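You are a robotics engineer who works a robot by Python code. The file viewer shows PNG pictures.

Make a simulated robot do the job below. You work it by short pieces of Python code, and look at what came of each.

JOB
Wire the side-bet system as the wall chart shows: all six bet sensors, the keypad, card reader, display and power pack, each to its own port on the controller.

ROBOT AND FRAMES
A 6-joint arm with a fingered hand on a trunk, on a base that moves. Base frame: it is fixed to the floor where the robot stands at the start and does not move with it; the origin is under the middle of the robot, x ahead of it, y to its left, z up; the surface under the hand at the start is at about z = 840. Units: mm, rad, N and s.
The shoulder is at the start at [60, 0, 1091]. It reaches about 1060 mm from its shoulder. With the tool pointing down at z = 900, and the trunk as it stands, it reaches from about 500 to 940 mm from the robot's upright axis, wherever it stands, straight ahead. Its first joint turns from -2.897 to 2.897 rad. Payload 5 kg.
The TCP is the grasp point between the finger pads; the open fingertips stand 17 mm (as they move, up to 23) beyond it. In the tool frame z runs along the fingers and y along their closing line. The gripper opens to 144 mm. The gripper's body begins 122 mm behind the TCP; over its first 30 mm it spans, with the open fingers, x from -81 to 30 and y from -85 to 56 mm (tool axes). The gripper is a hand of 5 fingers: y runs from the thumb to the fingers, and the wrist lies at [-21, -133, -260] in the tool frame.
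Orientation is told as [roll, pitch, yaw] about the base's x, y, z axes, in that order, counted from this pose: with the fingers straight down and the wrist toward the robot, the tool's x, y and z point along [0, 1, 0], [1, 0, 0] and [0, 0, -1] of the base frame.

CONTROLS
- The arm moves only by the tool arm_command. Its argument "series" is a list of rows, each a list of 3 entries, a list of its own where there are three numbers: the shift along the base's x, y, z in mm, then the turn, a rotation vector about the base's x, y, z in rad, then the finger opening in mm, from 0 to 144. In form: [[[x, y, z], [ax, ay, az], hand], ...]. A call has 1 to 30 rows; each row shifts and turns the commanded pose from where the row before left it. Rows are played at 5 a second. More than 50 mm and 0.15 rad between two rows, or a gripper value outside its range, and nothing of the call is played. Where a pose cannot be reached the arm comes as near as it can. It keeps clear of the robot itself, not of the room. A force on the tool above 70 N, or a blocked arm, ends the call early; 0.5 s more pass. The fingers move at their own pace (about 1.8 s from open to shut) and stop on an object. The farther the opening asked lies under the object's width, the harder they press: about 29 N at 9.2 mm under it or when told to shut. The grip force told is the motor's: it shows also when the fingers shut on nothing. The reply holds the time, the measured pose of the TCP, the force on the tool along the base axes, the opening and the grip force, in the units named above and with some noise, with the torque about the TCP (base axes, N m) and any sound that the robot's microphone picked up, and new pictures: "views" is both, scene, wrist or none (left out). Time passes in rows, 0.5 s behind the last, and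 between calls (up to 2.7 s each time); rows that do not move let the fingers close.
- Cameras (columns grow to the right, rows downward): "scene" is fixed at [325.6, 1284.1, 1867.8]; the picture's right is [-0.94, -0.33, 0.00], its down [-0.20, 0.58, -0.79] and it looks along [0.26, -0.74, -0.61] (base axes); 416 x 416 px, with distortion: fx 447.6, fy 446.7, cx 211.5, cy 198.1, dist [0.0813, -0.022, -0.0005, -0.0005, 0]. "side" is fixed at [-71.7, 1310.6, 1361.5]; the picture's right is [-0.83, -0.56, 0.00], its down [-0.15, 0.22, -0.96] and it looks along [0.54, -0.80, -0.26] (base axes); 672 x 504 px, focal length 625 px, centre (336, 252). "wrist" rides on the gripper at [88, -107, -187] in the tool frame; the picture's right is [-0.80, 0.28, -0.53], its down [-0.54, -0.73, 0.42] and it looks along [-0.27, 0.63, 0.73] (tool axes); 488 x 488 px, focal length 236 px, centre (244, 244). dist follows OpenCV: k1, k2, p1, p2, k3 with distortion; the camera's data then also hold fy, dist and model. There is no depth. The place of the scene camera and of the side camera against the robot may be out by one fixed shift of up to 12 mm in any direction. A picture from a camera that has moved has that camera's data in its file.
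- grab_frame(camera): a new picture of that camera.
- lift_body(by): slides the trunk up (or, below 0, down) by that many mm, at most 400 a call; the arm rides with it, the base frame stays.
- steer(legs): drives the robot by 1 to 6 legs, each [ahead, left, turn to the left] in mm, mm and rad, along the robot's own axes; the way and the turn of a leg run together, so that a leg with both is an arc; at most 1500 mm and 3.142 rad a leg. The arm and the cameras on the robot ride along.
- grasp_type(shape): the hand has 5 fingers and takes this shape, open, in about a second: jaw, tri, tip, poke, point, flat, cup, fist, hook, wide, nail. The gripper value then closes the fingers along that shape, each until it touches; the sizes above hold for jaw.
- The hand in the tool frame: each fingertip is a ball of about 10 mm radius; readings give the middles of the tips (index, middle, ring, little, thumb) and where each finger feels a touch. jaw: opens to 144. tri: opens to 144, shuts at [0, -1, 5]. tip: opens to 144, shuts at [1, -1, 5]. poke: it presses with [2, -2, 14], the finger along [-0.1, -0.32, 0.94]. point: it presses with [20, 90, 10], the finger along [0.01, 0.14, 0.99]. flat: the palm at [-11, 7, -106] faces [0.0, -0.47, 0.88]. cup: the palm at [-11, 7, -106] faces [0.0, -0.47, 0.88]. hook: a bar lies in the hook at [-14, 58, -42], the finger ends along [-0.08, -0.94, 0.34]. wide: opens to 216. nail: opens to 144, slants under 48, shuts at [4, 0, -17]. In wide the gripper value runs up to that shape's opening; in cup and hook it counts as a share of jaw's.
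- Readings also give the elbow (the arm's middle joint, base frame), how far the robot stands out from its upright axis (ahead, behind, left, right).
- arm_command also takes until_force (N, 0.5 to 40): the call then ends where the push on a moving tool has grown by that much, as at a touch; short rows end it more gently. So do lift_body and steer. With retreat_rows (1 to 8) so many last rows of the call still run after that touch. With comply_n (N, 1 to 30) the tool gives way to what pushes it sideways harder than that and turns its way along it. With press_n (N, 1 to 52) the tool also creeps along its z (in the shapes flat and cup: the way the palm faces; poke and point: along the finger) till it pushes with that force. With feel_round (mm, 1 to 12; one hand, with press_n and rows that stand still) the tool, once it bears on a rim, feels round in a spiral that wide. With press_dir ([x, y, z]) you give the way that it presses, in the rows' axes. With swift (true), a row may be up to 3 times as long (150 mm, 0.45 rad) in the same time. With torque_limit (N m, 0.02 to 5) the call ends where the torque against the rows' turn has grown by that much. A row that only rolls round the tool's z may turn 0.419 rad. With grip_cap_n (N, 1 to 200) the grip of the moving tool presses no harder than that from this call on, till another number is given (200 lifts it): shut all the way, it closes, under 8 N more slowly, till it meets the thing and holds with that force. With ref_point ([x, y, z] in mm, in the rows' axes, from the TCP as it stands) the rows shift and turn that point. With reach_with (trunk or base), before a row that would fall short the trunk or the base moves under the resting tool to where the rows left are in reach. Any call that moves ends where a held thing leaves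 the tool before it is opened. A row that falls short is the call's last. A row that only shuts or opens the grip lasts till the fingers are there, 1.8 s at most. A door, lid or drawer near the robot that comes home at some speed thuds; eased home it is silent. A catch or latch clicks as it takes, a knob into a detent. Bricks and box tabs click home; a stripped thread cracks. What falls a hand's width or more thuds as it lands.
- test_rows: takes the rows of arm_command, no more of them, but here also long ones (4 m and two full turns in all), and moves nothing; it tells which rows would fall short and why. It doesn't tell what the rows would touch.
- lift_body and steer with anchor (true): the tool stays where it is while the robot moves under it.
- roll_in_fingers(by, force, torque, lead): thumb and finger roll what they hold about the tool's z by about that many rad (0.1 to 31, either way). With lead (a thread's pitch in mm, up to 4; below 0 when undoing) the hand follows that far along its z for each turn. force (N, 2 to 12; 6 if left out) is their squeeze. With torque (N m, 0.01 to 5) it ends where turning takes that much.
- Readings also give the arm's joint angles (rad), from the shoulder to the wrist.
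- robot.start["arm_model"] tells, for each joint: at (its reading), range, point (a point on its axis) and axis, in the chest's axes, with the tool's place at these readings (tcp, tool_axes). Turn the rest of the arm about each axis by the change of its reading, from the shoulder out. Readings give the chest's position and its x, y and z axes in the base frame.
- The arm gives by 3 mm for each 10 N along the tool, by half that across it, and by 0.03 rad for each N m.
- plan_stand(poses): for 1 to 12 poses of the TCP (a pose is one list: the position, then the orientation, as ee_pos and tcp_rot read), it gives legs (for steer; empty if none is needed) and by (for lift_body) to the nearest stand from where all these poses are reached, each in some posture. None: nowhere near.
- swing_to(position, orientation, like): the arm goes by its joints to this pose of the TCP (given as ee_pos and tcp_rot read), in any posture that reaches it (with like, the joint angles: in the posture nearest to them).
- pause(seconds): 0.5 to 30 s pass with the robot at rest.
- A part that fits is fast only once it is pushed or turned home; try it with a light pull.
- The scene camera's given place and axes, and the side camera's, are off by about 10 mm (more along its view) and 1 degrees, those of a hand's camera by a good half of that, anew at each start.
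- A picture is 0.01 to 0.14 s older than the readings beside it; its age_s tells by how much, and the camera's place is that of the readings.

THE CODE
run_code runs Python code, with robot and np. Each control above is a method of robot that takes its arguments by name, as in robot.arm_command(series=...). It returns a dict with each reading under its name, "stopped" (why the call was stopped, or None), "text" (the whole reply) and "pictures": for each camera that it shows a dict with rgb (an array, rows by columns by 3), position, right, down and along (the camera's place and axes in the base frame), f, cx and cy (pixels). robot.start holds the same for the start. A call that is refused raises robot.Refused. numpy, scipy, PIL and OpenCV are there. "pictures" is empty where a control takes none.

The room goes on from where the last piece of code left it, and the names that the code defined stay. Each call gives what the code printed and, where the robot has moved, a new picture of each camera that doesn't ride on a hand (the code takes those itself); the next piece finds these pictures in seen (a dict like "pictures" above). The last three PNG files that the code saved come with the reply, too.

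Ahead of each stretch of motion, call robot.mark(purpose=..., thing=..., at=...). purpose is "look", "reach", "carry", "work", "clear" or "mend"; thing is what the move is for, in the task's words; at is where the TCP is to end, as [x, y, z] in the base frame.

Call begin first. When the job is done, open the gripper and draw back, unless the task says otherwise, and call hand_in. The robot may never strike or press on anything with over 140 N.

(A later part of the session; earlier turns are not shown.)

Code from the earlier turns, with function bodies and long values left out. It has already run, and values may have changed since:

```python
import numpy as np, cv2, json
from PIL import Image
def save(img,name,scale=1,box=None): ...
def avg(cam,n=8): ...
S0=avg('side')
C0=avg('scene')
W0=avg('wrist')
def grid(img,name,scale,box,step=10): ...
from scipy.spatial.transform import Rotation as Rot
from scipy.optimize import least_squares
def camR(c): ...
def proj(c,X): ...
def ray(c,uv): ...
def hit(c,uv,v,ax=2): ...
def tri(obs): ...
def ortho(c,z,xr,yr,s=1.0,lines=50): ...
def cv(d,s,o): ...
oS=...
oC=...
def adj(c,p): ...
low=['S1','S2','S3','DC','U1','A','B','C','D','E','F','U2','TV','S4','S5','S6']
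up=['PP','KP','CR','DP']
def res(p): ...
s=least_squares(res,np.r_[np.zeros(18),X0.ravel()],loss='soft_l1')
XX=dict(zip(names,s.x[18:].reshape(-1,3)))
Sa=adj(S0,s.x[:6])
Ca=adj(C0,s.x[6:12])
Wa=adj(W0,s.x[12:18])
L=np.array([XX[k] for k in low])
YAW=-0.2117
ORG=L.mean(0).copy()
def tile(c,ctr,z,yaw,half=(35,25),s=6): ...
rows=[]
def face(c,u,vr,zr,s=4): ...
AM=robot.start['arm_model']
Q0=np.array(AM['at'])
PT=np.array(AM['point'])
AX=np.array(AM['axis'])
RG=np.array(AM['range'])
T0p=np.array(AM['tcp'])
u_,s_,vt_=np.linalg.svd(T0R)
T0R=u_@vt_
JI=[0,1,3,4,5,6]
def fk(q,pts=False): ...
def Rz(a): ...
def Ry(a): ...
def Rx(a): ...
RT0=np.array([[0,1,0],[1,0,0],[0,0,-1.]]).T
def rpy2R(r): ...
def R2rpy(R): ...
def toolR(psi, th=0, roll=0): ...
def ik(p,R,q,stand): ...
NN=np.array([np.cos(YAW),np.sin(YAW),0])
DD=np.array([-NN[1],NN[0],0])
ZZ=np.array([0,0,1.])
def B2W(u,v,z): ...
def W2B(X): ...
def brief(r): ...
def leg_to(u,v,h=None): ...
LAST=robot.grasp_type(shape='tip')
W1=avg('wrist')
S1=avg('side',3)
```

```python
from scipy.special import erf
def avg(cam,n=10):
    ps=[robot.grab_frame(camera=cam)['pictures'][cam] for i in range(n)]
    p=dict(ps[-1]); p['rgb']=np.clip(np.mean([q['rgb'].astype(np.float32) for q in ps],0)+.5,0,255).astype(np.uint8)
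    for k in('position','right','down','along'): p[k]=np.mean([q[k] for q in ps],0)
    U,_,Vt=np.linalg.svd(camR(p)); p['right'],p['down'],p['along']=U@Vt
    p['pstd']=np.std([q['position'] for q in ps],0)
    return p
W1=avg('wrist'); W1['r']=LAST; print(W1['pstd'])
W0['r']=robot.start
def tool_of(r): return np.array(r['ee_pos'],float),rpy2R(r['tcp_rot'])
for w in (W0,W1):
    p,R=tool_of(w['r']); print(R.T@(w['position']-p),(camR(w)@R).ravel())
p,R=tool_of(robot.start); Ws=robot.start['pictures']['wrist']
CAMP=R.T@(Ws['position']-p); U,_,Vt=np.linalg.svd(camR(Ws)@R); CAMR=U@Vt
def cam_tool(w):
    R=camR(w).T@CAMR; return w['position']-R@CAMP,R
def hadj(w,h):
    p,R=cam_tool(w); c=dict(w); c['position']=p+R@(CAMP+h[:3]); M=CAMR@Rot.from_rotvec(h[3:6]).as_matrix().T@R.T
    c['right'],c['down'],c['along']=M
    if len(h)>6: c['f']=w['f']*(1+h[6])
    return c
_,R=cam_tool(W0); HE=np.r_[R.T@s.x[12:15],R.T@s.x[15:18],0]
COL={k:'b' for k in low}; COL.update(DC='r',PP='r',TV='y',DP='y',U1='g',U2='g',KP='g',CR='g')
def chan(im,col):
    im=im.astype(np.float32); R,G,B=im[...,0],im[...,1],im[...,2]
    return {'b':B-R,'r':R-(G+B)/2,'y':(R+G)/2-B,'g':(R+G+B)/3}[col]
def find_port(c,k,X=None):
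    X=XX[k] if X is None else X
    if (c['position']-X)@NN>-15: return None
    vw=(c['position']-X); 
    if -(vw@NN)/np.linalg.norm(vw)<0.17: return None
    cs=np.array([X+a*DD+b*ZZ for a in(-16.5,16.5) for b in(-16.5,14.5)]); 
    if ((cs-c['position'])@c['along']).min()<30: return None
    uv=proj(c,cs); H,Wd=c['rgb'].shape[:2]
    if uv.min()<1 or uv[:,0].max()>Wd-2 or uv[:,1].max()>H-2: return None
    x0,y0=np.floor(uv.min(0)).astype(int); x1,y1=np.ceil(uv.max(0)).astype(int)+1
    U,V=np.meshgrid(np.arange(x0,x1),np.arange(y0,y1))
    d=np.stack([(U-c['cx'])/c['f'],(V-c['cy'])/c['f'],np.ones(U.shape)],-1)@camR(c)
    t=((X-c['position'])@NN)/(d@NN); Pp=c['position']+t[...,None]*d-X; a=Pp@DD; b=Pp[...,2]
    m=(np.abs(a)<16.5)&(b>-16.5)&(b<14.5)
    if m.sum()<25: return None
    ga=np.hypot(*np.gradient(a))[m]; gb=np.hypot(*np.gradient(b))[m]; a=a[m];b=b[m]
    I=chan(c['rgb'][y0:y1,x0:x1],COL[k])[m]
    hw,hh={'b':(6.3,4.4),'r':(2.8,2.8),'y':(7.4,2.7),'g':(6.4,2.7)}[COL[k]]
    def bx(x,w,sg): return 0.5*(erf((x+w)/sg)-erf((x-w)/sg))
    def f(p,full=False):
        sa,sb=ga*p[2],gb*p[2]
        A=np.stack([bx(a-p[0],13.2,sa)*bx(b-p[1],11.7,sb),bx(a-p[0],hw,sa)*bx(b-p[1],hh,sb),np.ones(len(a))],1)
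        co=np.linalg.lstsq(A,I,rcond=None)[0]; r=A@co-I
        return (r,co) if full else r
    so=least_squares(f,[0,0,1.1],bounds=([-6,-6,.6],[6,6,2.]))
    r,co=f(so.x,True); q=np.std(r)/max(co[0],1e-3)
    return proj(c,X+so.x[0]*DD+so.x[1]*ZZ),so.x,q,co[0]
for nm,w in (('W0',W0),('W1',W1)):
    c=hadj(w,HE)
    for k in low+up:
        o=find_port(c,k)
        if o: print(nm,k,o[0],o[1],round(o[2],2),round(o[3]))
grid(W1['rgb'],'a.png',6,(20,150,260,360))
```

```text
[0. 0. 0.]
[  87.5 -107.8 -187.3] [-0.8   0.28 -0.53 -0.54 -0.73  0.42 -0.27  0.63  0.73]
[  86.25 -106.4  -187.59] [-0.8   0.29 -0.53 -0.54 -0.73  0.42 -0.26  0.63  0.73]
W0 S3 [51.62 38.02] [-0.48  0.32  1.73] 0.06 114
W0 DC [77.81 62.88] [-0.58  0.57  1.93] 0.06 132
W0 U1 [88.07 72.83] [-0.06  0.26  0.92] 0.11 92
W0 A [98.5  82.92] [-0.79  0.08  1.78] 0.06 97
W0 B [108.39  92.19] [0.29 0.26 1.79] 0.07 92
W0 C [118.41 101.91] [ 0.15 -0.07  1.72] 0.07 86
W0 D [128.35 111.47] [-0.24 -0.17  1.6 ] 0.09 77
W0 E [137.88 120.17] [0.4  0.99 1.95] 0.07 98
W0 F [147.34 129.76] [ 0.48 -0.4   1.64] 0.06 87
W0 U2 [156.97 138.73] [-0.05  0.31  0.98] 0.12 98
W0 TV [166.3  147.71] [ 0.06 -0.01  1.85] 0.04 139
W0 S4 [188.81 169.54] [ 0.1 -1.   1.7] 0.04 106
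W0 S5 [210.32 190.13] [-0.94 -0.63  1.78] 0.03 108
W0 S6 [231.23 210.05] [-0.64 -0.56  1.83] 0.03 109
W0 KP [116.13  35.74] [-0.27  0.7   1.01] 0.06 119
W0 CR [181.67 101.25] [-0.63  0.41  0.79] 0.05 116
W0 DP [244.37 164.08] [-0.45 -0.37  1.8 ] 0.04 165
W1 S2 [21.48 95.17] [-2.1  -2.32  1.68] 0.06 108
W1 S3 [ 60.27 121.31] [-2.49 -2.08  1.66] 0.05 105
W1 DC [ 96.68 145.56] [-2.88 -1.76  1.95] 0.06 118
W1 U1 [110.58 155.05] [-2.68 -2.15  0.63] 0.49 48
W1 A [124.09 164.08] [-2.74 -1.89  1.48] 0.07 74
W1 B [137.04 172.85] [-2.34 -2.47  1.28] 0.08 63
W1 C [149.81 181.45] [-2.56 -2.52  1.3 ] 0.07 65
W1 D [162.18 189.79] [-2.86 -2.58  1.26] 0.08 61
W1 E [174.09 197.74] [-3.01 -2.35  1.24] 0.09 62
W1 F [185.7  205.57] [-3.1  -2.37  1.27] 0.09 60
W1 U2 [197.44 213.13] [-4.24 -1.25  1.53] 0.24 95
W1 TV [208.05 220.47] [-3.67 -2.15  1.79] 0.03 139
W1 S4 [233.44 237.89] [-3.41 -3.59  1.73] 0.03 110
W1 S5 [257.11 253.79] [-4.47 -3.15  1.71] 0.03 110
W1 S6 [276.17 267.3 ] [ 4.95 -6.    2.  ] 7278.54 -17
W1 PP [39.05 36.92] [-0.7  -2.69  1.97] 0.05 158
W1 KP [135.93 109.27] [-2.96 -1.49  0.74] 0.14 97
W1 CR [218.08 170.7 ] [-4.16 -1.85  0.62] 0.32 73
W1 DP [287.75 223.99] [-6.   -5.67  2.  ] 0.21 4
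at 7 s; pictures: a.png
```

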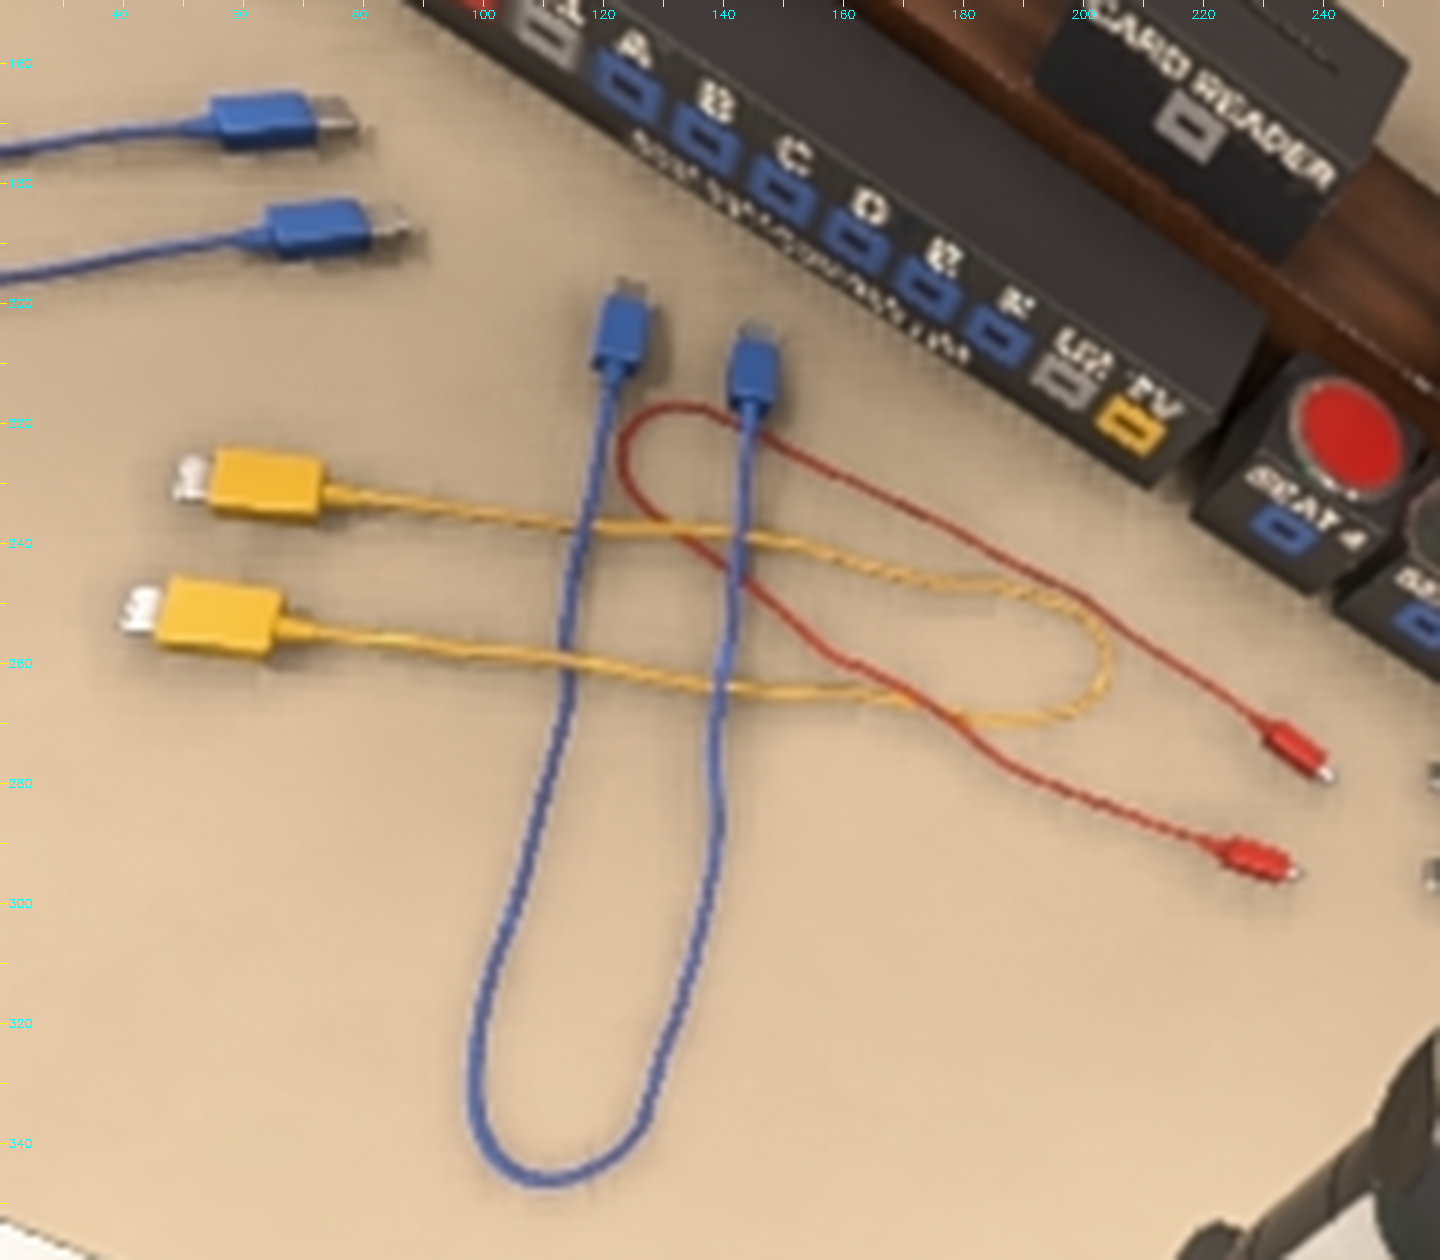

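```python
R00=np.array([[1,0,0],[0,-1,0],[0,0,-1.]]).T
def state(r=None):
    r=LAST if r is None else r
    p,R=tool_of(r); e=Rot.from_matrix(Rz(YAW).T@R@R00.T).as_euler('ZXY')
    return np.r_[W2B(p),e[0],-e[2],e[1]]   # u v z psi tilt roll
def s2T(s_): return B2W(*s_[:3]),toolR(YAW+s_[3],s_[4],s_[5])
def stand(r=None):
    r=LAST if r is None else r
    c=r['chest position']; a=r['chest axes'][0]; return (c[0],c[1],np.arctan2(a[1],a[0]),c[2])
PL=dict(Ya=(-198,73,117),G1b=(-87,-386,105),G1a=(-44,-373,105),G2a=(-138,-464,57),L5b=(-65,-16,24),L6a=(-288,-404,109),L6b=(-332,-426,109),L4a=(-83,161,-38),L3b=(-297,402,222),L2b=(-328,495,168),L1a=(107,555,24),Rb=(-132,-286,-78))
for cz in (1091,941):
    st=list(stand()); st[3]=cz; print(cz)
    q0,e=ik(*s2T([-250,-100,1000+ (cz-941),np.pi/2,0,0]),Q0,st)
    def walk(q,a,b,n=14):
        m=9
        for t in np.linspace(0,1,n): q,e=ik(*s2T((1-t)*np.array(a)+t*np.array(b)),q,st); m=min(m,abs(q[5]))
        return q,e,m
    s0=[-250,-100,1000+(cz-941),np.pi/2,0,0]
    for k,(u,v,ps) in PL.items():
        s1=[u,v,860,np.radians(ps),.44,0]
        q,e,m=walk(q0,s0,s1); s2=[-60,0,880,0,.44,0]; q2,e2,m2=walk(q,s1,s2)
        print(k,q,round(e,1),round(m,2),'->',q2[4:],round(m2,2))
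    for k in ('S1','S6','PP','DP'):
        b=W2B(XX[k]); print(k,walk(q0,s0,[b[0]-25,b[1],b[2]+5,0,.44,0]))
```

```text
1091
Ya [ 0.5   0.34  0.    2.24  0.84  1.02 -1.98] 0.0 1.01 -> [ 4.8   0.85 -3.66] 0.29
G1b [ 0.97  1.43  0.    0.28  0.12  1.94 -1.76] 8.8 1.13 -> [ 4.8   0.85 -3.66] 0.2
G1a [ 0.92  1.55  0.    0.05  0.1   1.99 -1.67] 18.1 1.12 -> [-1.69  2.46  0.44] 1.95
G2a [ 1.11  0.89  0.    1.27  0.73  0.94 -1.28] 0.0 0.92 -> [ 4.8   0.85 -3.66] 0.18
L5b [ 0.1   0.29  0.    2.32 -2.07  0.45  2.94] 0.0 0.15 -> [-1.48  0.85  2.63] 0.45
L6a [ 1.22  1.03  0.    1.02  0.07  1.85 -2.17] 0.0 1.14 -> [ 4.8   0.85 -3.66] 0.26
L6b [ 1.28  1.05  0.    0.97  0.    1.93 -2.24] 0.0 1.14 -> [ 4.8   0.85 -3.66] 0.27
L4a [-0.46  0.67  0.    1.67 -1.1   1.61  2.68] 0.0 0.67 -> [-1.48  0.85  2.63] 0.85
L3b [-0.54  0.7   0.    1.61  0.04  1.69 -2.4 ] 0.0 1.14 -> [ 4.8   0.85 -3.66] 0.29
L2b [-0.57  0.44  0.    2.07  0.92  0.95 -1.83] 0.0 0.88 -> [ 4.8   0.85 -3.66] 0.32
L1a [-0.77  1.38  0.    0.37 -1.25  1.59  1.77] 0.0 0.6 -> [-1.48  0.85  2.63] 0.85
Rb [ 0.36  0.8   0.    1.44 -1.17  1.65  2.52] 0.0 0.6 -> [-1.48  0.85  2.63] 0.85
S1 (array([-0.76,  0.79,  0.  ,  1.41, -1.22,  1.52,  2.4 ]), np.float64(2.2051592300768957e-05), np.float64(0.664338901286589))
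S6 (array([ 0.65,  0.65,  0.  ,  1.64, -1.25,  0.35,  2.02]), np.float64(0.0004055307428955323), np.float64(0.22151885416943337))
PP (array([-0.6 ,  0.74,  0.  ,  1.25, -1.26,  1.58,  2.13]), np.float64(3.8954456830726805e-05), np.float64(0.7113545236154698))
DP (array([ 0.49,  0.62,  0.  ,  1.46, -0.98,  0.62,  1.68]), np.float64(4.884366085703099e-05), np.float64(0.4509088638873205))
941
Ya [ 0.5   0.03  0.    2.16  0.54  1.27 -1.67] 0.0 1.14 -> [-1.22  1.05  2.11] 0.26
G1b [ 0.97  1.38  0.    0.01 -0.05  2.29 -1.73] 15.7 1.14 -> [-2.68  3.42 -0.68] 2.29
G1a [ 0.92  1.19  0.    0.36  0.08  2.03 -1.65] 29.7 1.14 -> [-1.22  1.05  2.11] 0.27
G2a [ 1.11  0.71  0.    1.19  0.5   1.14 -1.08] 0.0 1.09 -> [-1.22  1.05  2.11] 0.25
L5b [ 0.1  -0.04  0.    2.24 -1.11  0.51  1.88] 0.0 0.44 -> [-1.22  1.05  2.11] 0.51
L6a [ 1.22  0.87  0.    0.92 -0.08  2.15 -2.17] 0.0 1.14 -> [-1.22  1.05  2.11] 0.25
L6b [ 1.28  0.91  0.    0.86 -0.16  2.25 -2.27] 0.0 1.14 -> [-1.22  1.05  2.11] 0.26
L4a [-0.46  0.45  0.    1.6  -1.23  1.93  2.37] 0.0 0.81 -> [-1.22  1.05  2.11] 1.05
L3b [-0.54  0.49  0.    1.54 -0.13  2.03 -2.41] 0.0 1.14 -> [-1.22  1.05  2.11] 0.28
L2b [-0.57  0.17  0.    2.    0.61  1.16 -1.5 ] 0.0 1.1 -> [-1.22  1.05  2.11] 0.28
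L1a [-0.77  1.22  0.    0.3  -1.3   1.79  1.53] 14.2 0.75 -> [-1.22  1.05  2.11] 1.05
Rb [ 0.36  0.61  0.    1.36 -1.29  1.94  2.22] 0.0 0.75 -> [-1.22  1.05  2.11] 1.05
S1 (array([-0.76,  0.61,  0.  ,  1.31, -1.29,  1.78,  2.09]), np.float64(2.984999625202843e-05), np.float64(0.8054794089645659))
S6 (array([ 0.65,  0.45,  0.  ,  1.55, -0.76,  0.57,  1.37]), np.float64(4.719667956282286e-05), np.float64(0.508759071577116))
PP (array([-0.6 ,  0.65,  0.  ,  1.03, -1.36,  1.88,  1.77]), np.float64(0.00014728798661610667), np.float64(0.8490673312510617))
DP (array([ 0.49,  0.5 ,  0.  ,  1.27, -0.79,  0.9 ,  1.27]), np.float64(1.2831054052681455e-05), np.float64(0.7253860202646684))
at 7 s; pictures: none, as the robot has not moved
```

```python
VIEWS=[W0,W1]
def look(n=10):
    w=avg('wrist',n); w['r']=LAST; VIEWS.append(w); return w
WID=144.
def build(wps,v=40,w=0.125,smooth=3.0,start=None,w0=None):
    """wps: (u,v,z,psi,tilt,roll,width[,speed]) -> samples per row"""
    s0=np.r_[state() if start is None else start,WID if w0 is None else w0]
    s0[3]+=2*np.pi*np.round((PSI-s0[3])/(2*np.pi))
    pts=[s0];ts=[0]
    for p in wps:
        sp=p[7] if len(p)>7 else v; p=np.array(p[:7],float); a=pts[-1]
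        ang=np.linalg.norm([p[3]-a[3],p[4]-a[4],p[5]-a[5]])
        ts.append(ts[-1]+max(np.linalg.norm(p[:3]-a[:3])/sp,ang/w,abs(p[6]-a[6])/15,0.05)); pts.append(p)
    pts=np.array(pts); T=ts[-1]+smooth; n=max(1,int(np.ceil(T-1e-6))); out=[]
    for i in range(1,n+1):
        t=T*i/n-np.linspace(0,smooth,31)
        out.append([np.interp(t,ts,pts[:,k]).mean() for k in range(7)])
    return s0,np.array(out)
def to_rows(s0,S):
    rows=[];p0,R0=s2T(s0)
    for s_ in S:
        p,R=s2T(s_); rows.append([[float(x) for x in p-p0],[float(x) for x in Rot.from_matrix(R@R0.T).as_rotvec()],float(np.clip(s_[6],0,144))]); p0,R0=p,R
    return rows
def check(S,verbose=True):
    q=np.array(LAST['joint angles']); st=stand(); Qs=[];em=0
    for s_ in S: q,e=ik(*s2T(s_),q,st); Qs.append(q); em=max(em,e)
    Qs=np.array(Qs); mar=np.minimum(Qs-RG[:,0],RG[:,1]-Qs)[:,JI].min(0)
    if verbose: print('rows',len(S),'ikerr',round(em,1),'margins',mar,'min|j6|',np.abs(Qs[:,5]).min().round(2),'maxstep',np.abs(np.diff(np.vstack([LAST['joint angles'],Qs]),axis=0)).max().round(2),'end',Qs[-1])
    return em<1 and mar.min()>0.02
def go(wps,dry=False,v=40,w=0.125,smooth=3.0,quiet=False,**kw):
    global LAST,WID,PSI
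    s0,S=build(wps,v,w,smooth); rows=to_rows(s0,S); ok=check(S,not quiet)
    if dry:
        print(robot.test_rows(series=rows[:30])['text']); return S
    if not ok: raise Exception('path not ok')
    for i in range(0,len(rows),30):
        LAST=robot.arm_command(series=rows[i:i+30],**kw)
        if LAST['stopped']: break
    WID=float(S[-1][6]); PSI=float(S[-1][3]); brief(LAST); return LAST
PSI=np.pi/2
robot.mark(purpose='reach',thing='yellow display lead plug',at=[615,195,852])
LAST=robot.lift_body(by=-160); brief(LAST)
W2=look(); print(state())
go([(-222,15,905,np.radians(117),.44,0,40)],dry=True)
save(W2['rgb'],'a.png',2)
```

```text
t 10.0 stop None pos [-296.8 -187.6  996.3] F [-0.2 -0.2 -0.3] T [ 0.04 -0.01  0.  ] w 135.8 g 0.0
[-296.84 -187.64  996.3     1.57   -0.      0.  ]
rows 10 ikerr 0.0 margins [1.85 1.2  0.5  2.5  1.35 1.27] min|j6| 1.32 maxstep 0.06 end [ 0.65 -0.01  0.    2.06  0.37  1.51 -1.73]
every row is in reach
fingertips at the last pose, as now bent (base frame): [[702.0, 181.0, 901.0], [630.0, 119.0, 959.0], [631.0, 94.0, 960.0], [635.0, 76.0, 961.0], [544.0, 139.0, 901.0]]
at 11 s; pictures: scene, side, a.png
```

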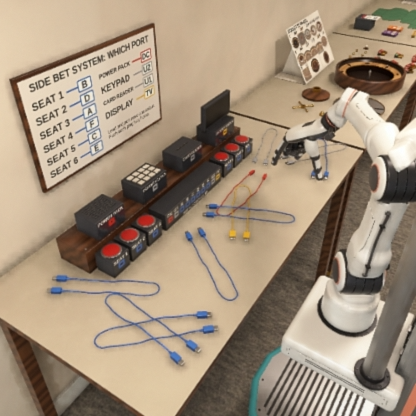

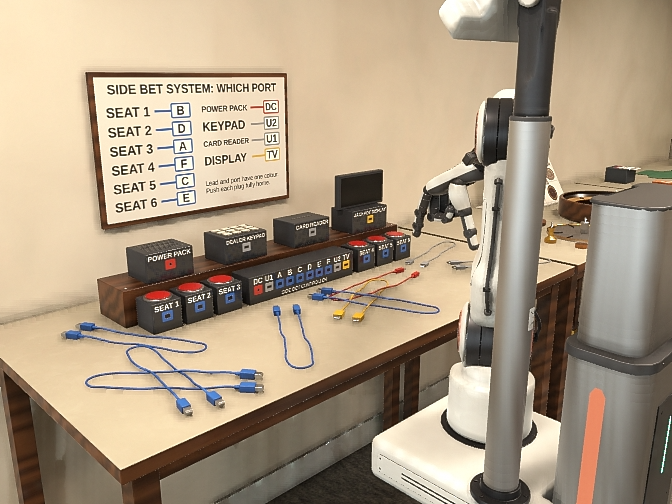

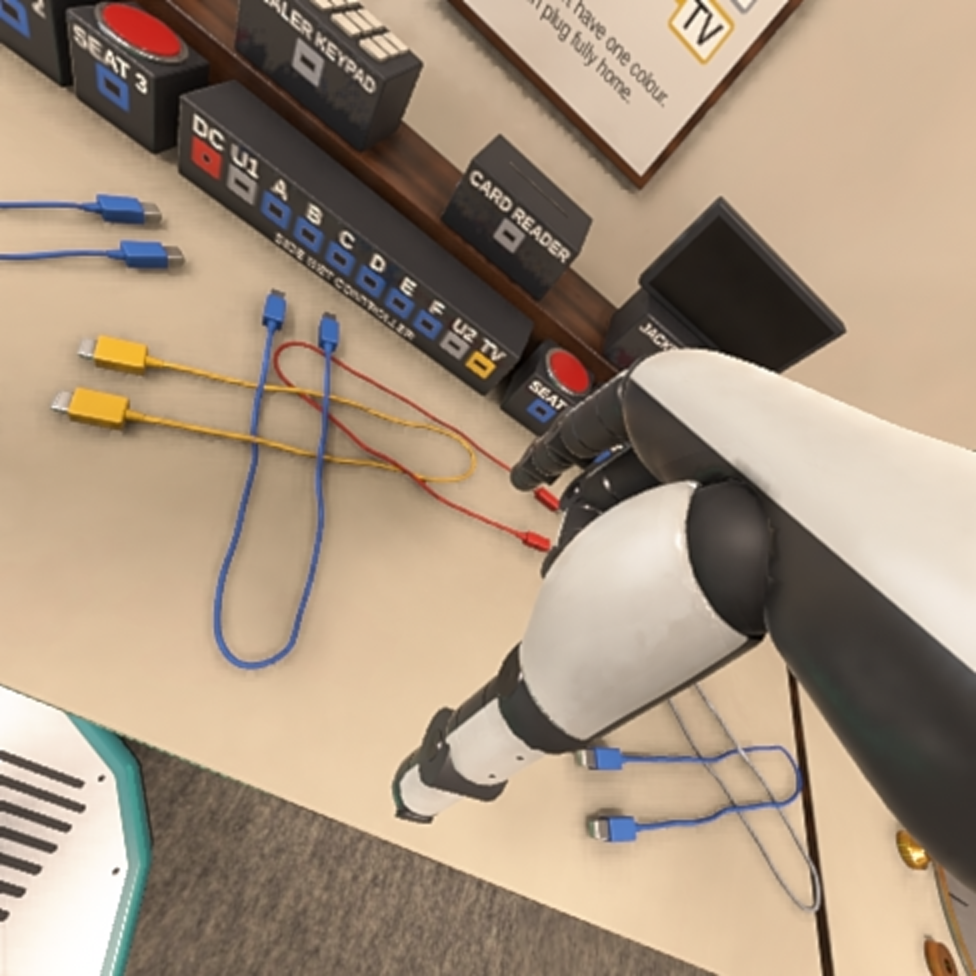

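```python
go([(-230,33,892,np.radians(117),.44,0,34)])
print(LAST['fingertips'],LAST['joint angles'],LAST['chest position'],state())
W3=look(); save(W3['rgb'],'a.png',2); grid(W3['rgb'],'b.png',6,(150,200,340,390))
```

```text
rows 11 ikerr 0.0 margins [1.85 1.19 0.44 2.46 1.4  1.27] min|j6| 1.32 maxstep 0.06 end [ 0.62 -0.04  0.    2.12  0.4   1.46 -1.73]
t 15.5 stop None pos [-229.8   35.5  889.3] F [ 0.3 -0.1  0.6] T [-0.05  0.02  0.01] w 35.7 g 0.0
   > joints allow a turn about the tool's z of: [3.491, -1.047]
[[-0.4, 26.2, 5.7], [-12.1, -4.9, -66.2], [-34.8, -9.8, -79.4], [-52.3, -12.0, -88.7], [-0.1, -27.9, 3.9]] [0.623, -0.042, 0.0, 2.131, 0.401, 1.457, -1.723] [197.8, 329.9, 931.6] [-229.83   35.52  889.3     2.04    0.44    0.  ]
at 15 s; pictures: scene, side, a.png, b.png
```

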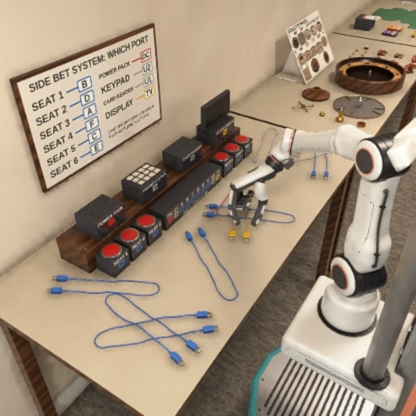

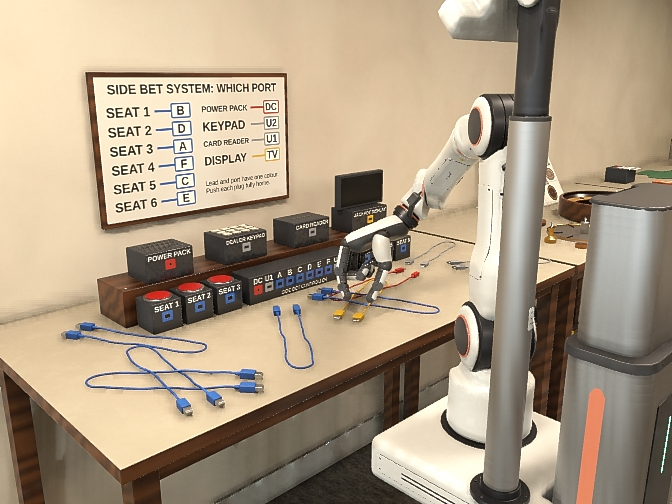

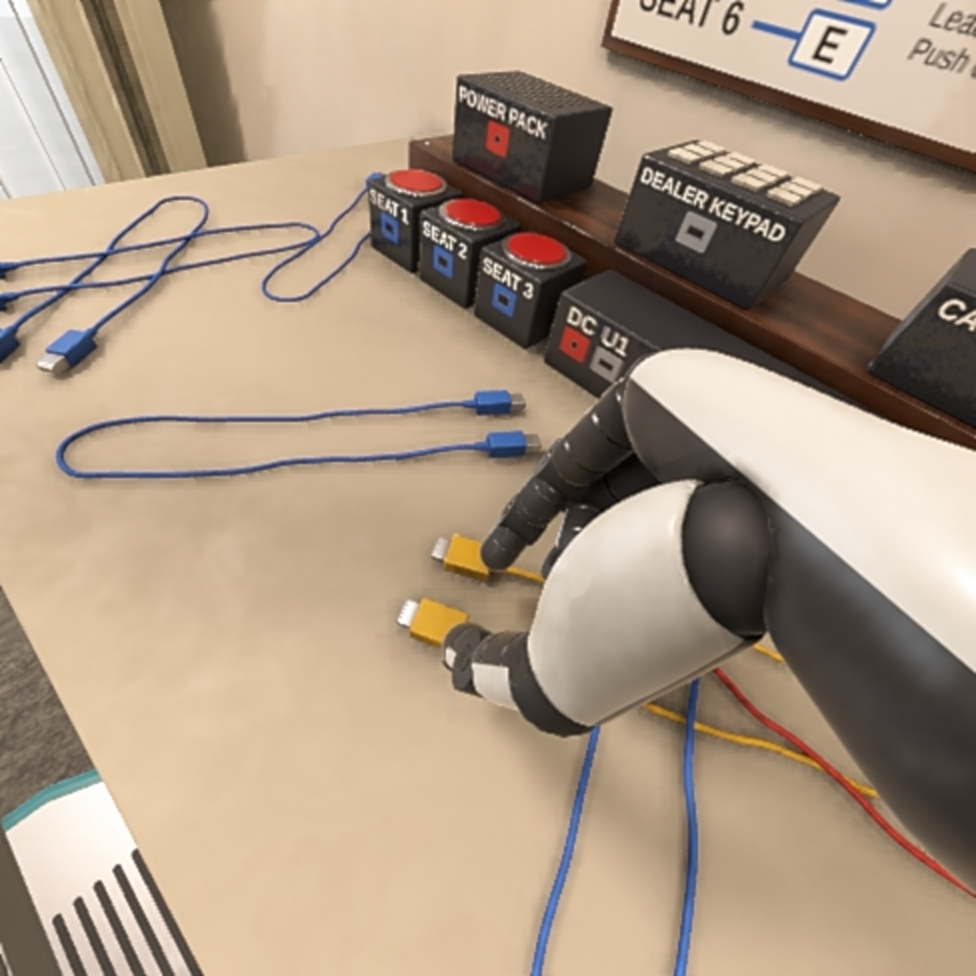

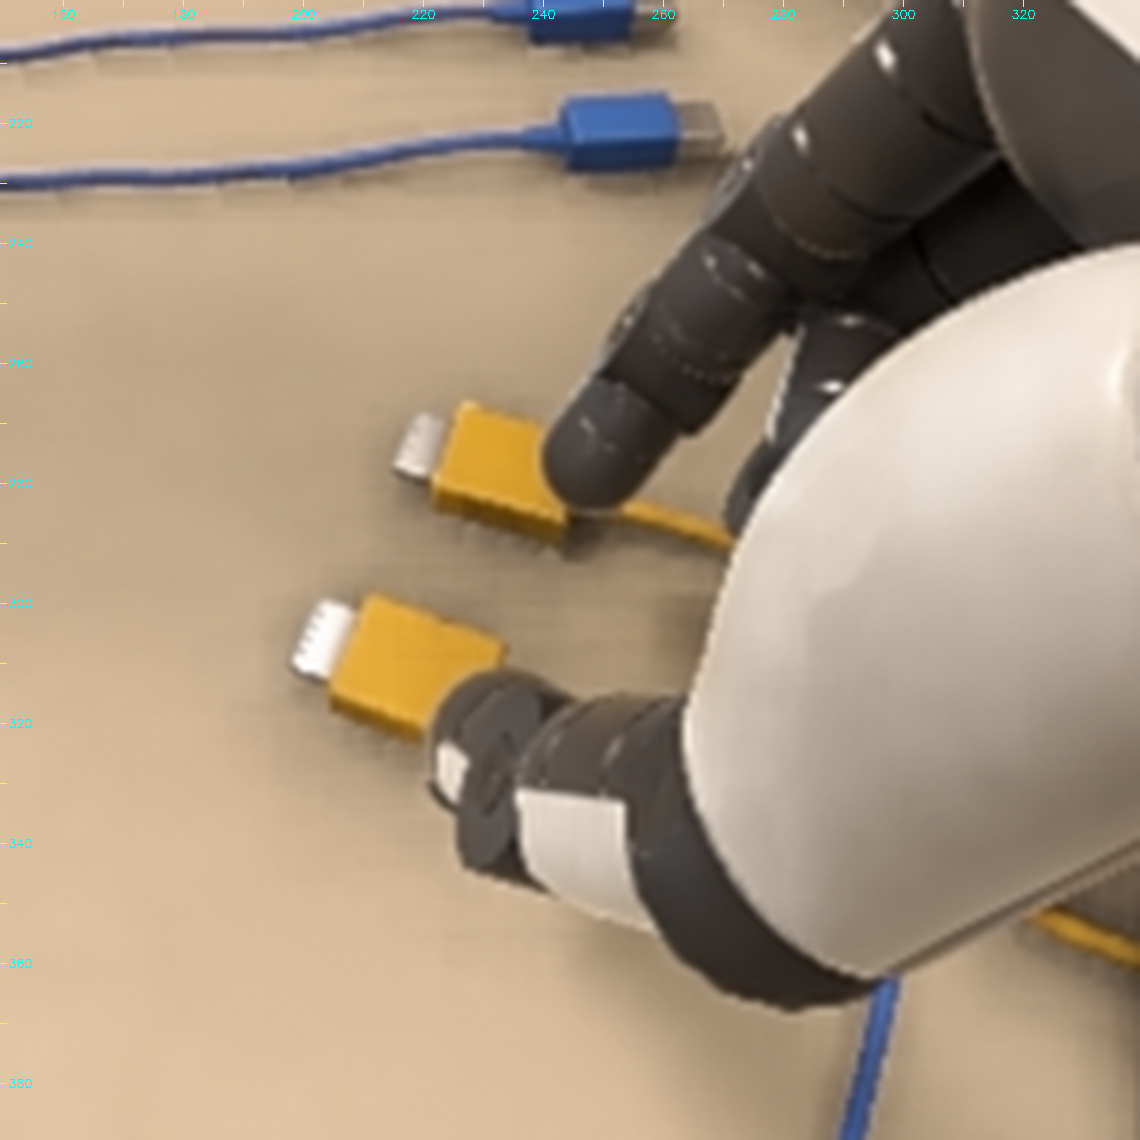

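```python
PORTS=low+up
def collect(w,skip=(),qmax=0.13):
    c=hadj(w,HE); ob={}
    for k in PORTS:
        if k in skip: continue
        o=find_port(c,k)
        if o is None: continue
        X=XX[k]+o[1][0]*DD+o[1][1]*ZZ; o2=find_port(c,k,X)
        if o2 is not None and o2[2]<qmax and o2[3]>40 and np.abs(o2[1][:2]).max()<2.5: ob[k]=o2[0]
    w['obs']=ob; return ob
for w in VIEWS: print(list(collect(w)))
W3['tips']=[(np.array([-0.4,26.2,5.7]),np.array([248.6,275.3]))]
def BA(views,verbose=True,sp=0.5,sr=0.0012):
    global HE,XX,Sa,Ca,YAWM
    n=len(views); iP={k:i for i,k in enumerate(PORTS)}
    def res(p):
        h=p[:6]; X=p[18:78].reshape(-1,3); r=list(h[:3]/4)+list(h[3:]/.008)
        for i,(c,o) in enumerate(((S0,oS),(C0,oC))):
            q=p[6+6*i:12+6*i]; cc=adj(c,q); r+=list(((proj(cc,X)-np.array([o[k] for k in PORTS]))/0.25).ravel())+list(q[:3]/12)+list(q[3:]/.02)
        for i,w in enumerate(views):
            q=p[78+6*i:84+6*i]; c0=hadj(w,h); c=adj(c0,q); ks=list(w['obs'])
            if ks: r+=list(((proj(c,X[[iP[k] for k in ks]])-np.array([w['obs'][k] for k in ks]))/0.2).ravel())
            m=w.get('loose',1); r+=list(q[:3]/sp/m)+list(q[3:]/sr/m)
            for t,uv in w.get('tips',[]):
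                tp,tR=cam_tool(w); r+=list((proj(c0,tp+tR@t)-uv)/0.4)
        Xl=X[:16];Xu=X[16:]; r+=list((Xl[:,2]-Xl[:,2].mean())/0.05)+list((Xu[:,2]-Xu[:,2].mean())/0.05)
        yw=p[-1]; nn=np.array([np.cos(yw),np.sin(yw),0]); a=Xl@nn; r+=list((a-a.mean())/0.05); a=Xu@nn; r+=list((a-a.mean())/0.1)
        r+=list(np.diff(X[3:13]@DD,2)/0.05)
        return np.array(r)
    p0=np.r_[HE[:6],s.x[:12],np.array([XX[k] for k in PORTS]).ravel(),np.zeros(6*n),YAW]
    so=least_squares(res,p0,loss='soft_l1',x_scale='jac'); p=so.x
    HE=np.r_[p[:6],0]; Sa=adj(S0,p[6:12]); Ca=adj(C0,p[12:18]); YAWM=p[-1]
    for k in PORTS: XX[k]=p[18:78].reshape(-1,3)[iP[k]]
    if verbose:
        sd=np.sqrt(np.diag(np.linalg.inv(so.jac.T@so.jac)))
        print('rms',np.sqrt(np.mean(so.fun**2)),'HE',HE[:3],HE[3:6]*1000,'sd',sd[:3],sd[3:6]*1000,'yaw',YAWM,'sdX',sd[18+21:18+24])
        for i in range(n): q=p[78+6*i:84+6*i]; print(i,len(views[i]['obs']),q[:3],q[3:]*1000)
        print({k:list(np.round(W2B(XX[k]),1)) for k in PORTS}.__repr__().replace('np.float64',''))
W0['loose']=2
BA(VIEWS)
for w in VIEWS: collect(w)
BA(VIEWS)
```

```text
['S3', 'DC', 'A', 'B', 'C', 'D', 'E', 'F', 'U2', 'TV', 'S4', 'S5', 'S6', 'KP', 'DP']
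['S2', 'S3', 'DC', 'A', 'B', 'C', 'D', 'E', 'F', 'TV', 'S4', 'S5', 'PP', 'KP', 'CR']
['S3', 'DC', 'U1', 'A', 'B', 'C', 'D', 'E', 'F', 'U2', 'TV', 'S4', 'KP', 'CR']
['S1', 'S2', 'S3', 'DC', 'PP', 'KP']
rms 0.38301371917902 HE [-2.27  0.77 -0.84] [ 0.75  9.52 -4.06] sd [1.07 1.03 1.48] [2.65 1.55 3.08] yaw -0.21141261140972925 sdX [1.71 0.94 2.03]
0 15 [ 0.13 -0.17 -0.15] [-0.25  0.34 -0.02]
1 15 [-0.08  0.05  0.14] [-0.08 -0.01  0.36]
2 14 [-0.03 -0.05 -0.14] [ 0.2   0.32 -0.26]
3 6 [0.08 0.05 0.06] [ 0.27 -0.29 -0.15]
{'S1': [(-6.6), (386.0), (875.2)], 'S2': [(-6.6), (306.2), (875.2)], 'S3': [(-6.5), (226.0), (875.2)], 'DC': [(-6.5), (144.7), (875.2)], 'U1': [(-6.5), (111.7), (875.2)], 'A': [(-6.5), (78.6), (875.2)], 'B': [(-6.5), (45.6), (875.3)], 'C': [(-6.5), (12.6), (875.2)], 'D': [(-6.5), (-20.4), (875.2)], 'E': [(-6.5), (-53.4), (875.3)], 'F': [(-6.5), (-86.4), (875.2)], 'U2': [(-6.4), (-119.5), (875.2)], 'TV': [(-6.4), (-152.5), (875.2)], 'S4': [(-6.4), (-233.9), (875.2)], 'S5': [(-6.4), (-313.8), (875.2)], 'S6': [(-6.4), (-393.8), (875.2)], 'PP': [(73.0), (325.8), (960.4)], 'KP': [(73.1), (115.9), (960.4)], 'CR': [(73.1), (-103.9), (960.4)], 'DP': [(73.2), (-333.6), (960.4)]}
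rms 0.3853458816606374 HE [-2.27  0.76 -0.84] [ 0.74  9.55 -4.05] sd [1.07 1.03 1.48] [2.66 1.55 3.09] yaw -0.21144945262398915 sdX [1.71 0.94 2.04]
0 15 [ 0.13 -0.17 -0.15] [-0.28  0.35 -0.03]
1 15 [-0.08  0.05  0.14] [-0.08 -0.02  0.36]
2 14 [-0.03 -0.05 -0.14] [ 0.2   0.33 -0.26]
3 6 [0.08 0.05 0.06] [ 0.28 -0.3  -0.14]
{'S1': [(-6.5), (386.0), (875.2)], 'S2': [(-6.5), (306.3), (875.2)], 'S3': [(-6.5), (226.1), (875.2)], 'DC': [(-6.5), (144.7), (875.2)], 'U1': [(-6.5), (111.7), (875.2)], 'A': [(-6.4), (78.7), (875.2)], 'B': [(-6.4), (45.6), (875.2)], 'C': [(-6.4), (12.6), (875.2)], 'D': [(-6.4), (-20.4), (875.2)], 'E': [(-6.4), (-53.4), (875.2)], 'F': [(-6.4), (-86.4), (875.2)], 'U2': [(-6.4), (-119.4), (875.2)], 'TV': [(-6.4), (-152.5), (875.2)], 'S4': [(-6.4), (-233.9), (875.2)], 'S5': [(-6.3), (-313.8), (875.2)], 'S6': [(-6.3), (-393.8), (875.2)], 'PP': [(73.1), (325.9), (960.4)], 'KP': [(73.1), (115.9), (960.4)], 'CR': [(73.2), (-103.9), (960.4)], 'DP': [(73.3), (-333.6), (960.4)]}
at 15 s; pictures: none, as the robot has not moved
```

```python
# dims: body L,W,H, nose L,W,H
DIM={'y':np.array([27,21,11,8.5,14,4.5]),'b':np.array([27,15.5,13,13,11.7,8]),'g':np.array([27,16,8.5,9.5,12,4.5]),'r':np.array([27,11.5,11.5,8.5,5.5,5.5])}
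ZT=841.5
FC=[(0,1),(0,-1),(1,1),(1,-1),(2,1),(2,-1)]
def boxfaces(ctr,hs):
    out=[]
    for ax,sg in FC:
        o=[a for a in range(3) if a!=ax]; P_=np.zeros((4,3)); P_[:,ax]=sg*hs[ax]
        P_[:,o[0]]=np.array([-1,1,1,-1])*hs[o[0]]; P_[:,o[1]]=np.array([-1,-1,1,1])*hs[o[1]]
        n=np.zeros(3);n[ax]=sg; out.append((P_+ctr,n))
    return out
SS=6
def poly(lab,uv,box,val):
    cv2.fillConvexPoly(lab,np.round(((uv-box[:2]+.5)*SS-.5)*16).astype(np.int32),val,shift=4)
def capsule(c,lab,box,A,ra,B,rb,val):
    pts=[]
    for X,r in((A,ra),(B,rb)):
        d=X-c['position']; d/=np.linalg.norm(d); e=np.cross(d,[.3,.5,.8]); e/=np.linalg.norm(e); f=np.cross(d,e)
        t=np.linspace(0,2*np.pi,24,endpoint=False); pts.append(proj(c,X+r*(np.cos(t)[:,None]*e+np.sin(t)[:,None]*f)))
    poly(lab,cv2.convexHull(np.vstack(pts).astype(np.float32))[:,0],box,val)
def render(c,box,p,R,dm,base=None):
    H,Wd=box[3]-box[1],box[2]-box[0]; lab=np.zeros((H*SS,Wd*SS),np.uint8) if base is None else base.copy()
    cl=R.T@(c['position']-p)
    parts={'body':(np.zeros(3),dm[:3]/2,1),'nose':(np.array([dm[0]/2+dm[3]/2,0,0]),dm[3:6]/2,7)}
    def drawbox(nm):
        ctr,hs,b=parts[nm]
        for i,(P_,n) in enumerate(boxfaces(ctr,hs)):
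            if (cl-P_[0])@n>0: poly(lab,proj(c,p+P_@R.T),box,b+i)
    def boot():
        t=np.linspace(0,2*np.pi,12,endpoint=False); cs=np.stack([0*t,np.cos(t),np.sin(t)],1)
        P_=np.vstack([cs*3.2+[-dm[0]/2,0,0],cs*2.2+[-dm[0]/2-12,0,0]])
        poly(lab,cv2.convexHull(proj(c,p+P_@R.T).astype(np.float32))[:,0],box,13)
    nf=cl[0]>dm[0]/2; bf=cl[0]<-dm[0]/2
    if not nf: drawbox('nose')
    if not bf: boot()
    drawbox('body')
    if nf: drawbox('nose')
    if bf: boot()
    return lab
HANDPOLY=np.array([[263,325],[268,296],[273,270],[285,252],[310,205],[316,178],[340,170],[488,220],[488,452],[378,325],[296,368],[275,368],[236,352]],float)
def handmask(w,c,box,index=True,grow=1.5):
    H,Wd=box[3]-box[1],box[2]-box[0]; lab=np.zeros((H*SS,Wd*SS),np.uint8)
    if 'r' not in w: return lab
    tp,tR=cam_tool(w); ft=np.array(w['r']['fingertips'],float); T=lambda x: tp+tR@np.array(x,float)
    th=ft[4]; j1=th+[0,-6,-24]
    capsule(c,lab,box,T(th),11+grow,T(j1),13+grow,1); capsule(c,lab,box,T(j1),13+grow,T([0,-50,-75]),17+grow,1)
    cv2.fillPoly(lab,[np.round((HANDPOLY-box[:2]+.5)*SS).astype(np.int32)],1)
    if index: capsule(c,lab,box,T(ft[0]),9.5+grow,T(ft[0]+[2,18,-45]),12+grow,1); capsule(c,lab,box,T(ft[0]+[2,18,-45]),12+grow,T([10,50,-100]),13+grow,1)
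    return lab
def down(m): return cv2.resize(m.astype(np.float32),(m.shape[1]//SS,m.shape[0]//SS),interpolation=cv2.INTER_AREA)
def ycc(im): return cv2.cvtColor(im,cv2.COLOR_RGB2YCrCb).astype(np.float32)
class Obs:
    def __init__(s_,w,p,R,dm,inhand=False,band=3,c=None):
        s_.w=w; s_.c=c=hadj(w,HE) if c is None else c
        cs=np.array([[a,b,d] for a in(-dm[0]/2-12,dm[0]/2+dm[3]) for b in(-dm[1]/2,dm[1]/2) for d in(-dm[2]/2,dm[2]/2)])
        uv=proj(c,p+cs@R.T); H,Wd=w['rgb'].shape[:2]
        s_.box=box=np.r_[np.maximum(np.floor(uv.min(0))-band-5,0),np.minimum(np.ceil(uv.max(0))+band+6,[Wd,H])].astype(int)
        s_.I=ycc(w['rgb'][box[1]:box[3],box[0]:box[2]].copy())
        lab=render(c,box,p,R,dm); m=down((lab>0)&(lab<13))>0.1
        m=cv2.dilate(m.astype(np.uint8),cv2.getStructuringElement(cv2.MORPH_ELLIPSE,(2*band+1,2*band+1)))>0
        s_.hm=down(handmask(w,c,box,not inhand))>0.2; s_.m=m&~s_.hm; s_.base=None
        if inhand:
            tp,tR=cam_tool(w); ft=np.array(w['r']['fingertips'],float); s_.base=np.zeros_like(lab)
            capsule(c,s_.base,box,tp+tR@ft[0],9.5,tp+tR@(ft[0]+[2,18,-45]),11,14)
        yy,xx=np.nonzero(s_.m); s_.g=np.stack([np.ones(len(xx)),(xx-xx.mean())/20,(yy-yy.mean())/20],1)
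    def res(s_,p,R,dm):
        lab=render(s_.c,s_.box,p,R,dm,s_.base); ms=[down(lab==k) for k in range(1,15) if (lab==k).any()]
        out=[]
        for sg,ch,wt in((0.55,[0],0.6),(1.15,[1,2],1.6)):
            A=np.hstack([np.stack([cv2.GaussianBlur(m,(0,0),sg)[s_.m] for m in ms],1),s_.g]); I=s_.I[s_.m][:,ch]
            co=np.linalg.solve(A.T@A+np.diag([.02]*len(ms)+[0,3,3]),A.T@I); out.append(((A@co-I)*wt).ravel())
        return np.concatenate(out)/5
    def show(s_,p,R,dm,sc=8):
        b=s_.box; im=cv2.resize(s_.w['rgb'][b[1]:b[3],b[0]:b[2]],None,fx=SS,fy=SS,interpolation=cv2.INTER_CUBIC).copy()
        lab=render(s_.c,b,p,R,dm); e=(cv2.morphologyEx(lab,cv2.MORPH_GRADIENT,np.ones((2,2),np.uint8))>0)
        im[e]=(im[e]*0.4+np.array([0,255,0])*0.6).astype(np.uint8)
        hm=cv2.resize(s_.hm.astype(np.uint8),None,fx=SS,fy=SS,interpolation=cv2.INTER_NEAREST); im[cv2.morphologyEx(hm,cv2.MORPH_GRADIENT,np.ones((2,2),np.uint8))>0]=(255,0,255)
        k=480/max(im.shape[:2]); im=cv2.resize(im,None,fx=k,fy=k,interpolation=cv2.INTER_CUBIC); o=np.zeros((482,482,3),np.uint8); o[:im.shape[0],:im.shape[1]]=im; return o
def gn(f,x0,steps,it=12,prior=None):
    x=np.array(x0,float); steps=np.array(steps,float); rho=lambda r:np.sum(np.log1p(r*r/4))*4
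    def cost(x):
        r=f(x); return rho(r)+(0 if prior is None else np.sum(((x-prior[0])/prior[1])**2)),r
    c0,r=cost(x)
    for i in range(it):
        J=np.stack([(f(x+np.eye(len(x))[k]*steps[k])-f(x-np.eye(len(x))[k]*steps[k]))/2 for k in range(len(x))],1); wt=1/(1+r*r/4)
        Hs=J.T@(J*wt[:,None]); g=J.T@(wt*r)
        if prior is not None: Hs=Hs+np.diag((steps/prior[1])**2); g=g+(x-prior[0])*steps/prior[1]**2
        d=-np.linalg.solve(Hs+1e-3*np.eye(len(x)),g); d*=min(1,5/np.abs(d).max())
        best=None
        for k in(2,1,.4):
            c1,r1=cost(x+k*d*steps)
            if c1<c0 and (best is None or c1<best[0]): best=(c1,r1,k)
        if best is None: break
        x=x+best[2]*d*steps; c0,r=best[:2]
        if np.abs(best[2]*d).max()<0.05: break
    return x,c0/len(r),np.sqrt(np.diag(np.linalg.inv(Hs+1e-3*np.eye(len(x)))))*steps
def tabpose(x): return B2W(x[0],x[1],x[2]),Rz(YAW+x[3])@Ry(x[4])@Rx(x[5])
def fit_table(views,x0,col,dims=False,name=None,sz=1.0,sang=0.02):
    dm=DIM[col].copy(); x=np.r_[x0[0],x0[1],ZT+dm[2]/2,x0[2],0,0]; z0=x[2]
    for band in(7,4,3):
        obs=[Obs(w,*tabpose(x),dm,band=band,c=(w if 'r' not in w else None)) for w in views]
        if dims and band<7:
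            f=lambda y:np.concatenate([o.res(*tabpose(y),y[6:]) for o in obs])
            y,c,sd=gn(f,np.r_[x,dm],[.4,.4,.4,.025,.025,.04]+[.5]*6,prior=(np.r_[x[:2],z0,x[3],0,0,DIM[col]],np.array([9,9,sz,1,sang,sang,1,1,1,1,.3,.3]))); x,dm=y[:6],y[6:]
        else:
            f=lambda y:np.concatenate([o.res(*tabpose(y),dm) for o in obs])
            x,c,sd=gn(f,x,[.4,.4,.4,.025,.025,.04],prior=(np.r_[x[:2],z0,x[3],0,0],np.array([9,9,sz,1,sang,sang])))
    print(col,'pose',x[:3],'psi',round(np.degrees(x[3]),1),'pitch,roll',np.degrees(x[4:6]),'zt',round(x[2]-dm[2]/2,1),'cost',round(c,2),dm if dims else '')
    ims=np.hstack([o.show(*tabpose(x),dm) for o in obs[-3:]])
    if name: Image.fromarray(ims).save(name)
    return x,dm,ims
import time; t0=time.time()
def guess(w,uv,col): return W2B(hit(hadj(w,HE),uv,ZT+DIM[col][2]*.6))
g=guess(W2,(49,203),'y'); xYb,dmY,i1=fit_table([W1,W2,W3],(g[0],g[1],np.radians(115)),'y',True,sz=3)
g=guess(W2,(72,127.5),'b'); xL4b,dmB,i2=fit_table([W1,W2,W3],(g[0],g[1],np.radians(-38)),'b',True,sz=3)
Image.fromarray(np.vstack([i1,i2])).save('a.png'); print(time.time()-t0)
```

```text
y pose [-246.56   48.16  849.71] psi 114.9 pitch,roll [ 2.5  -3.77] zt 844.7 cost 0.48 [27.09 19.42  9.95  8.22 13.46  4.1 ]
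b pose [-116.6   116.99  849.39] psi -35.8 pitch,roll [0.02 1.16] zt 843.4 cost 0.68 [26.64 14.6  12.05 11.8  13.55  8.55]
7.087093353271484
at 15 s; pictures: a.png
```

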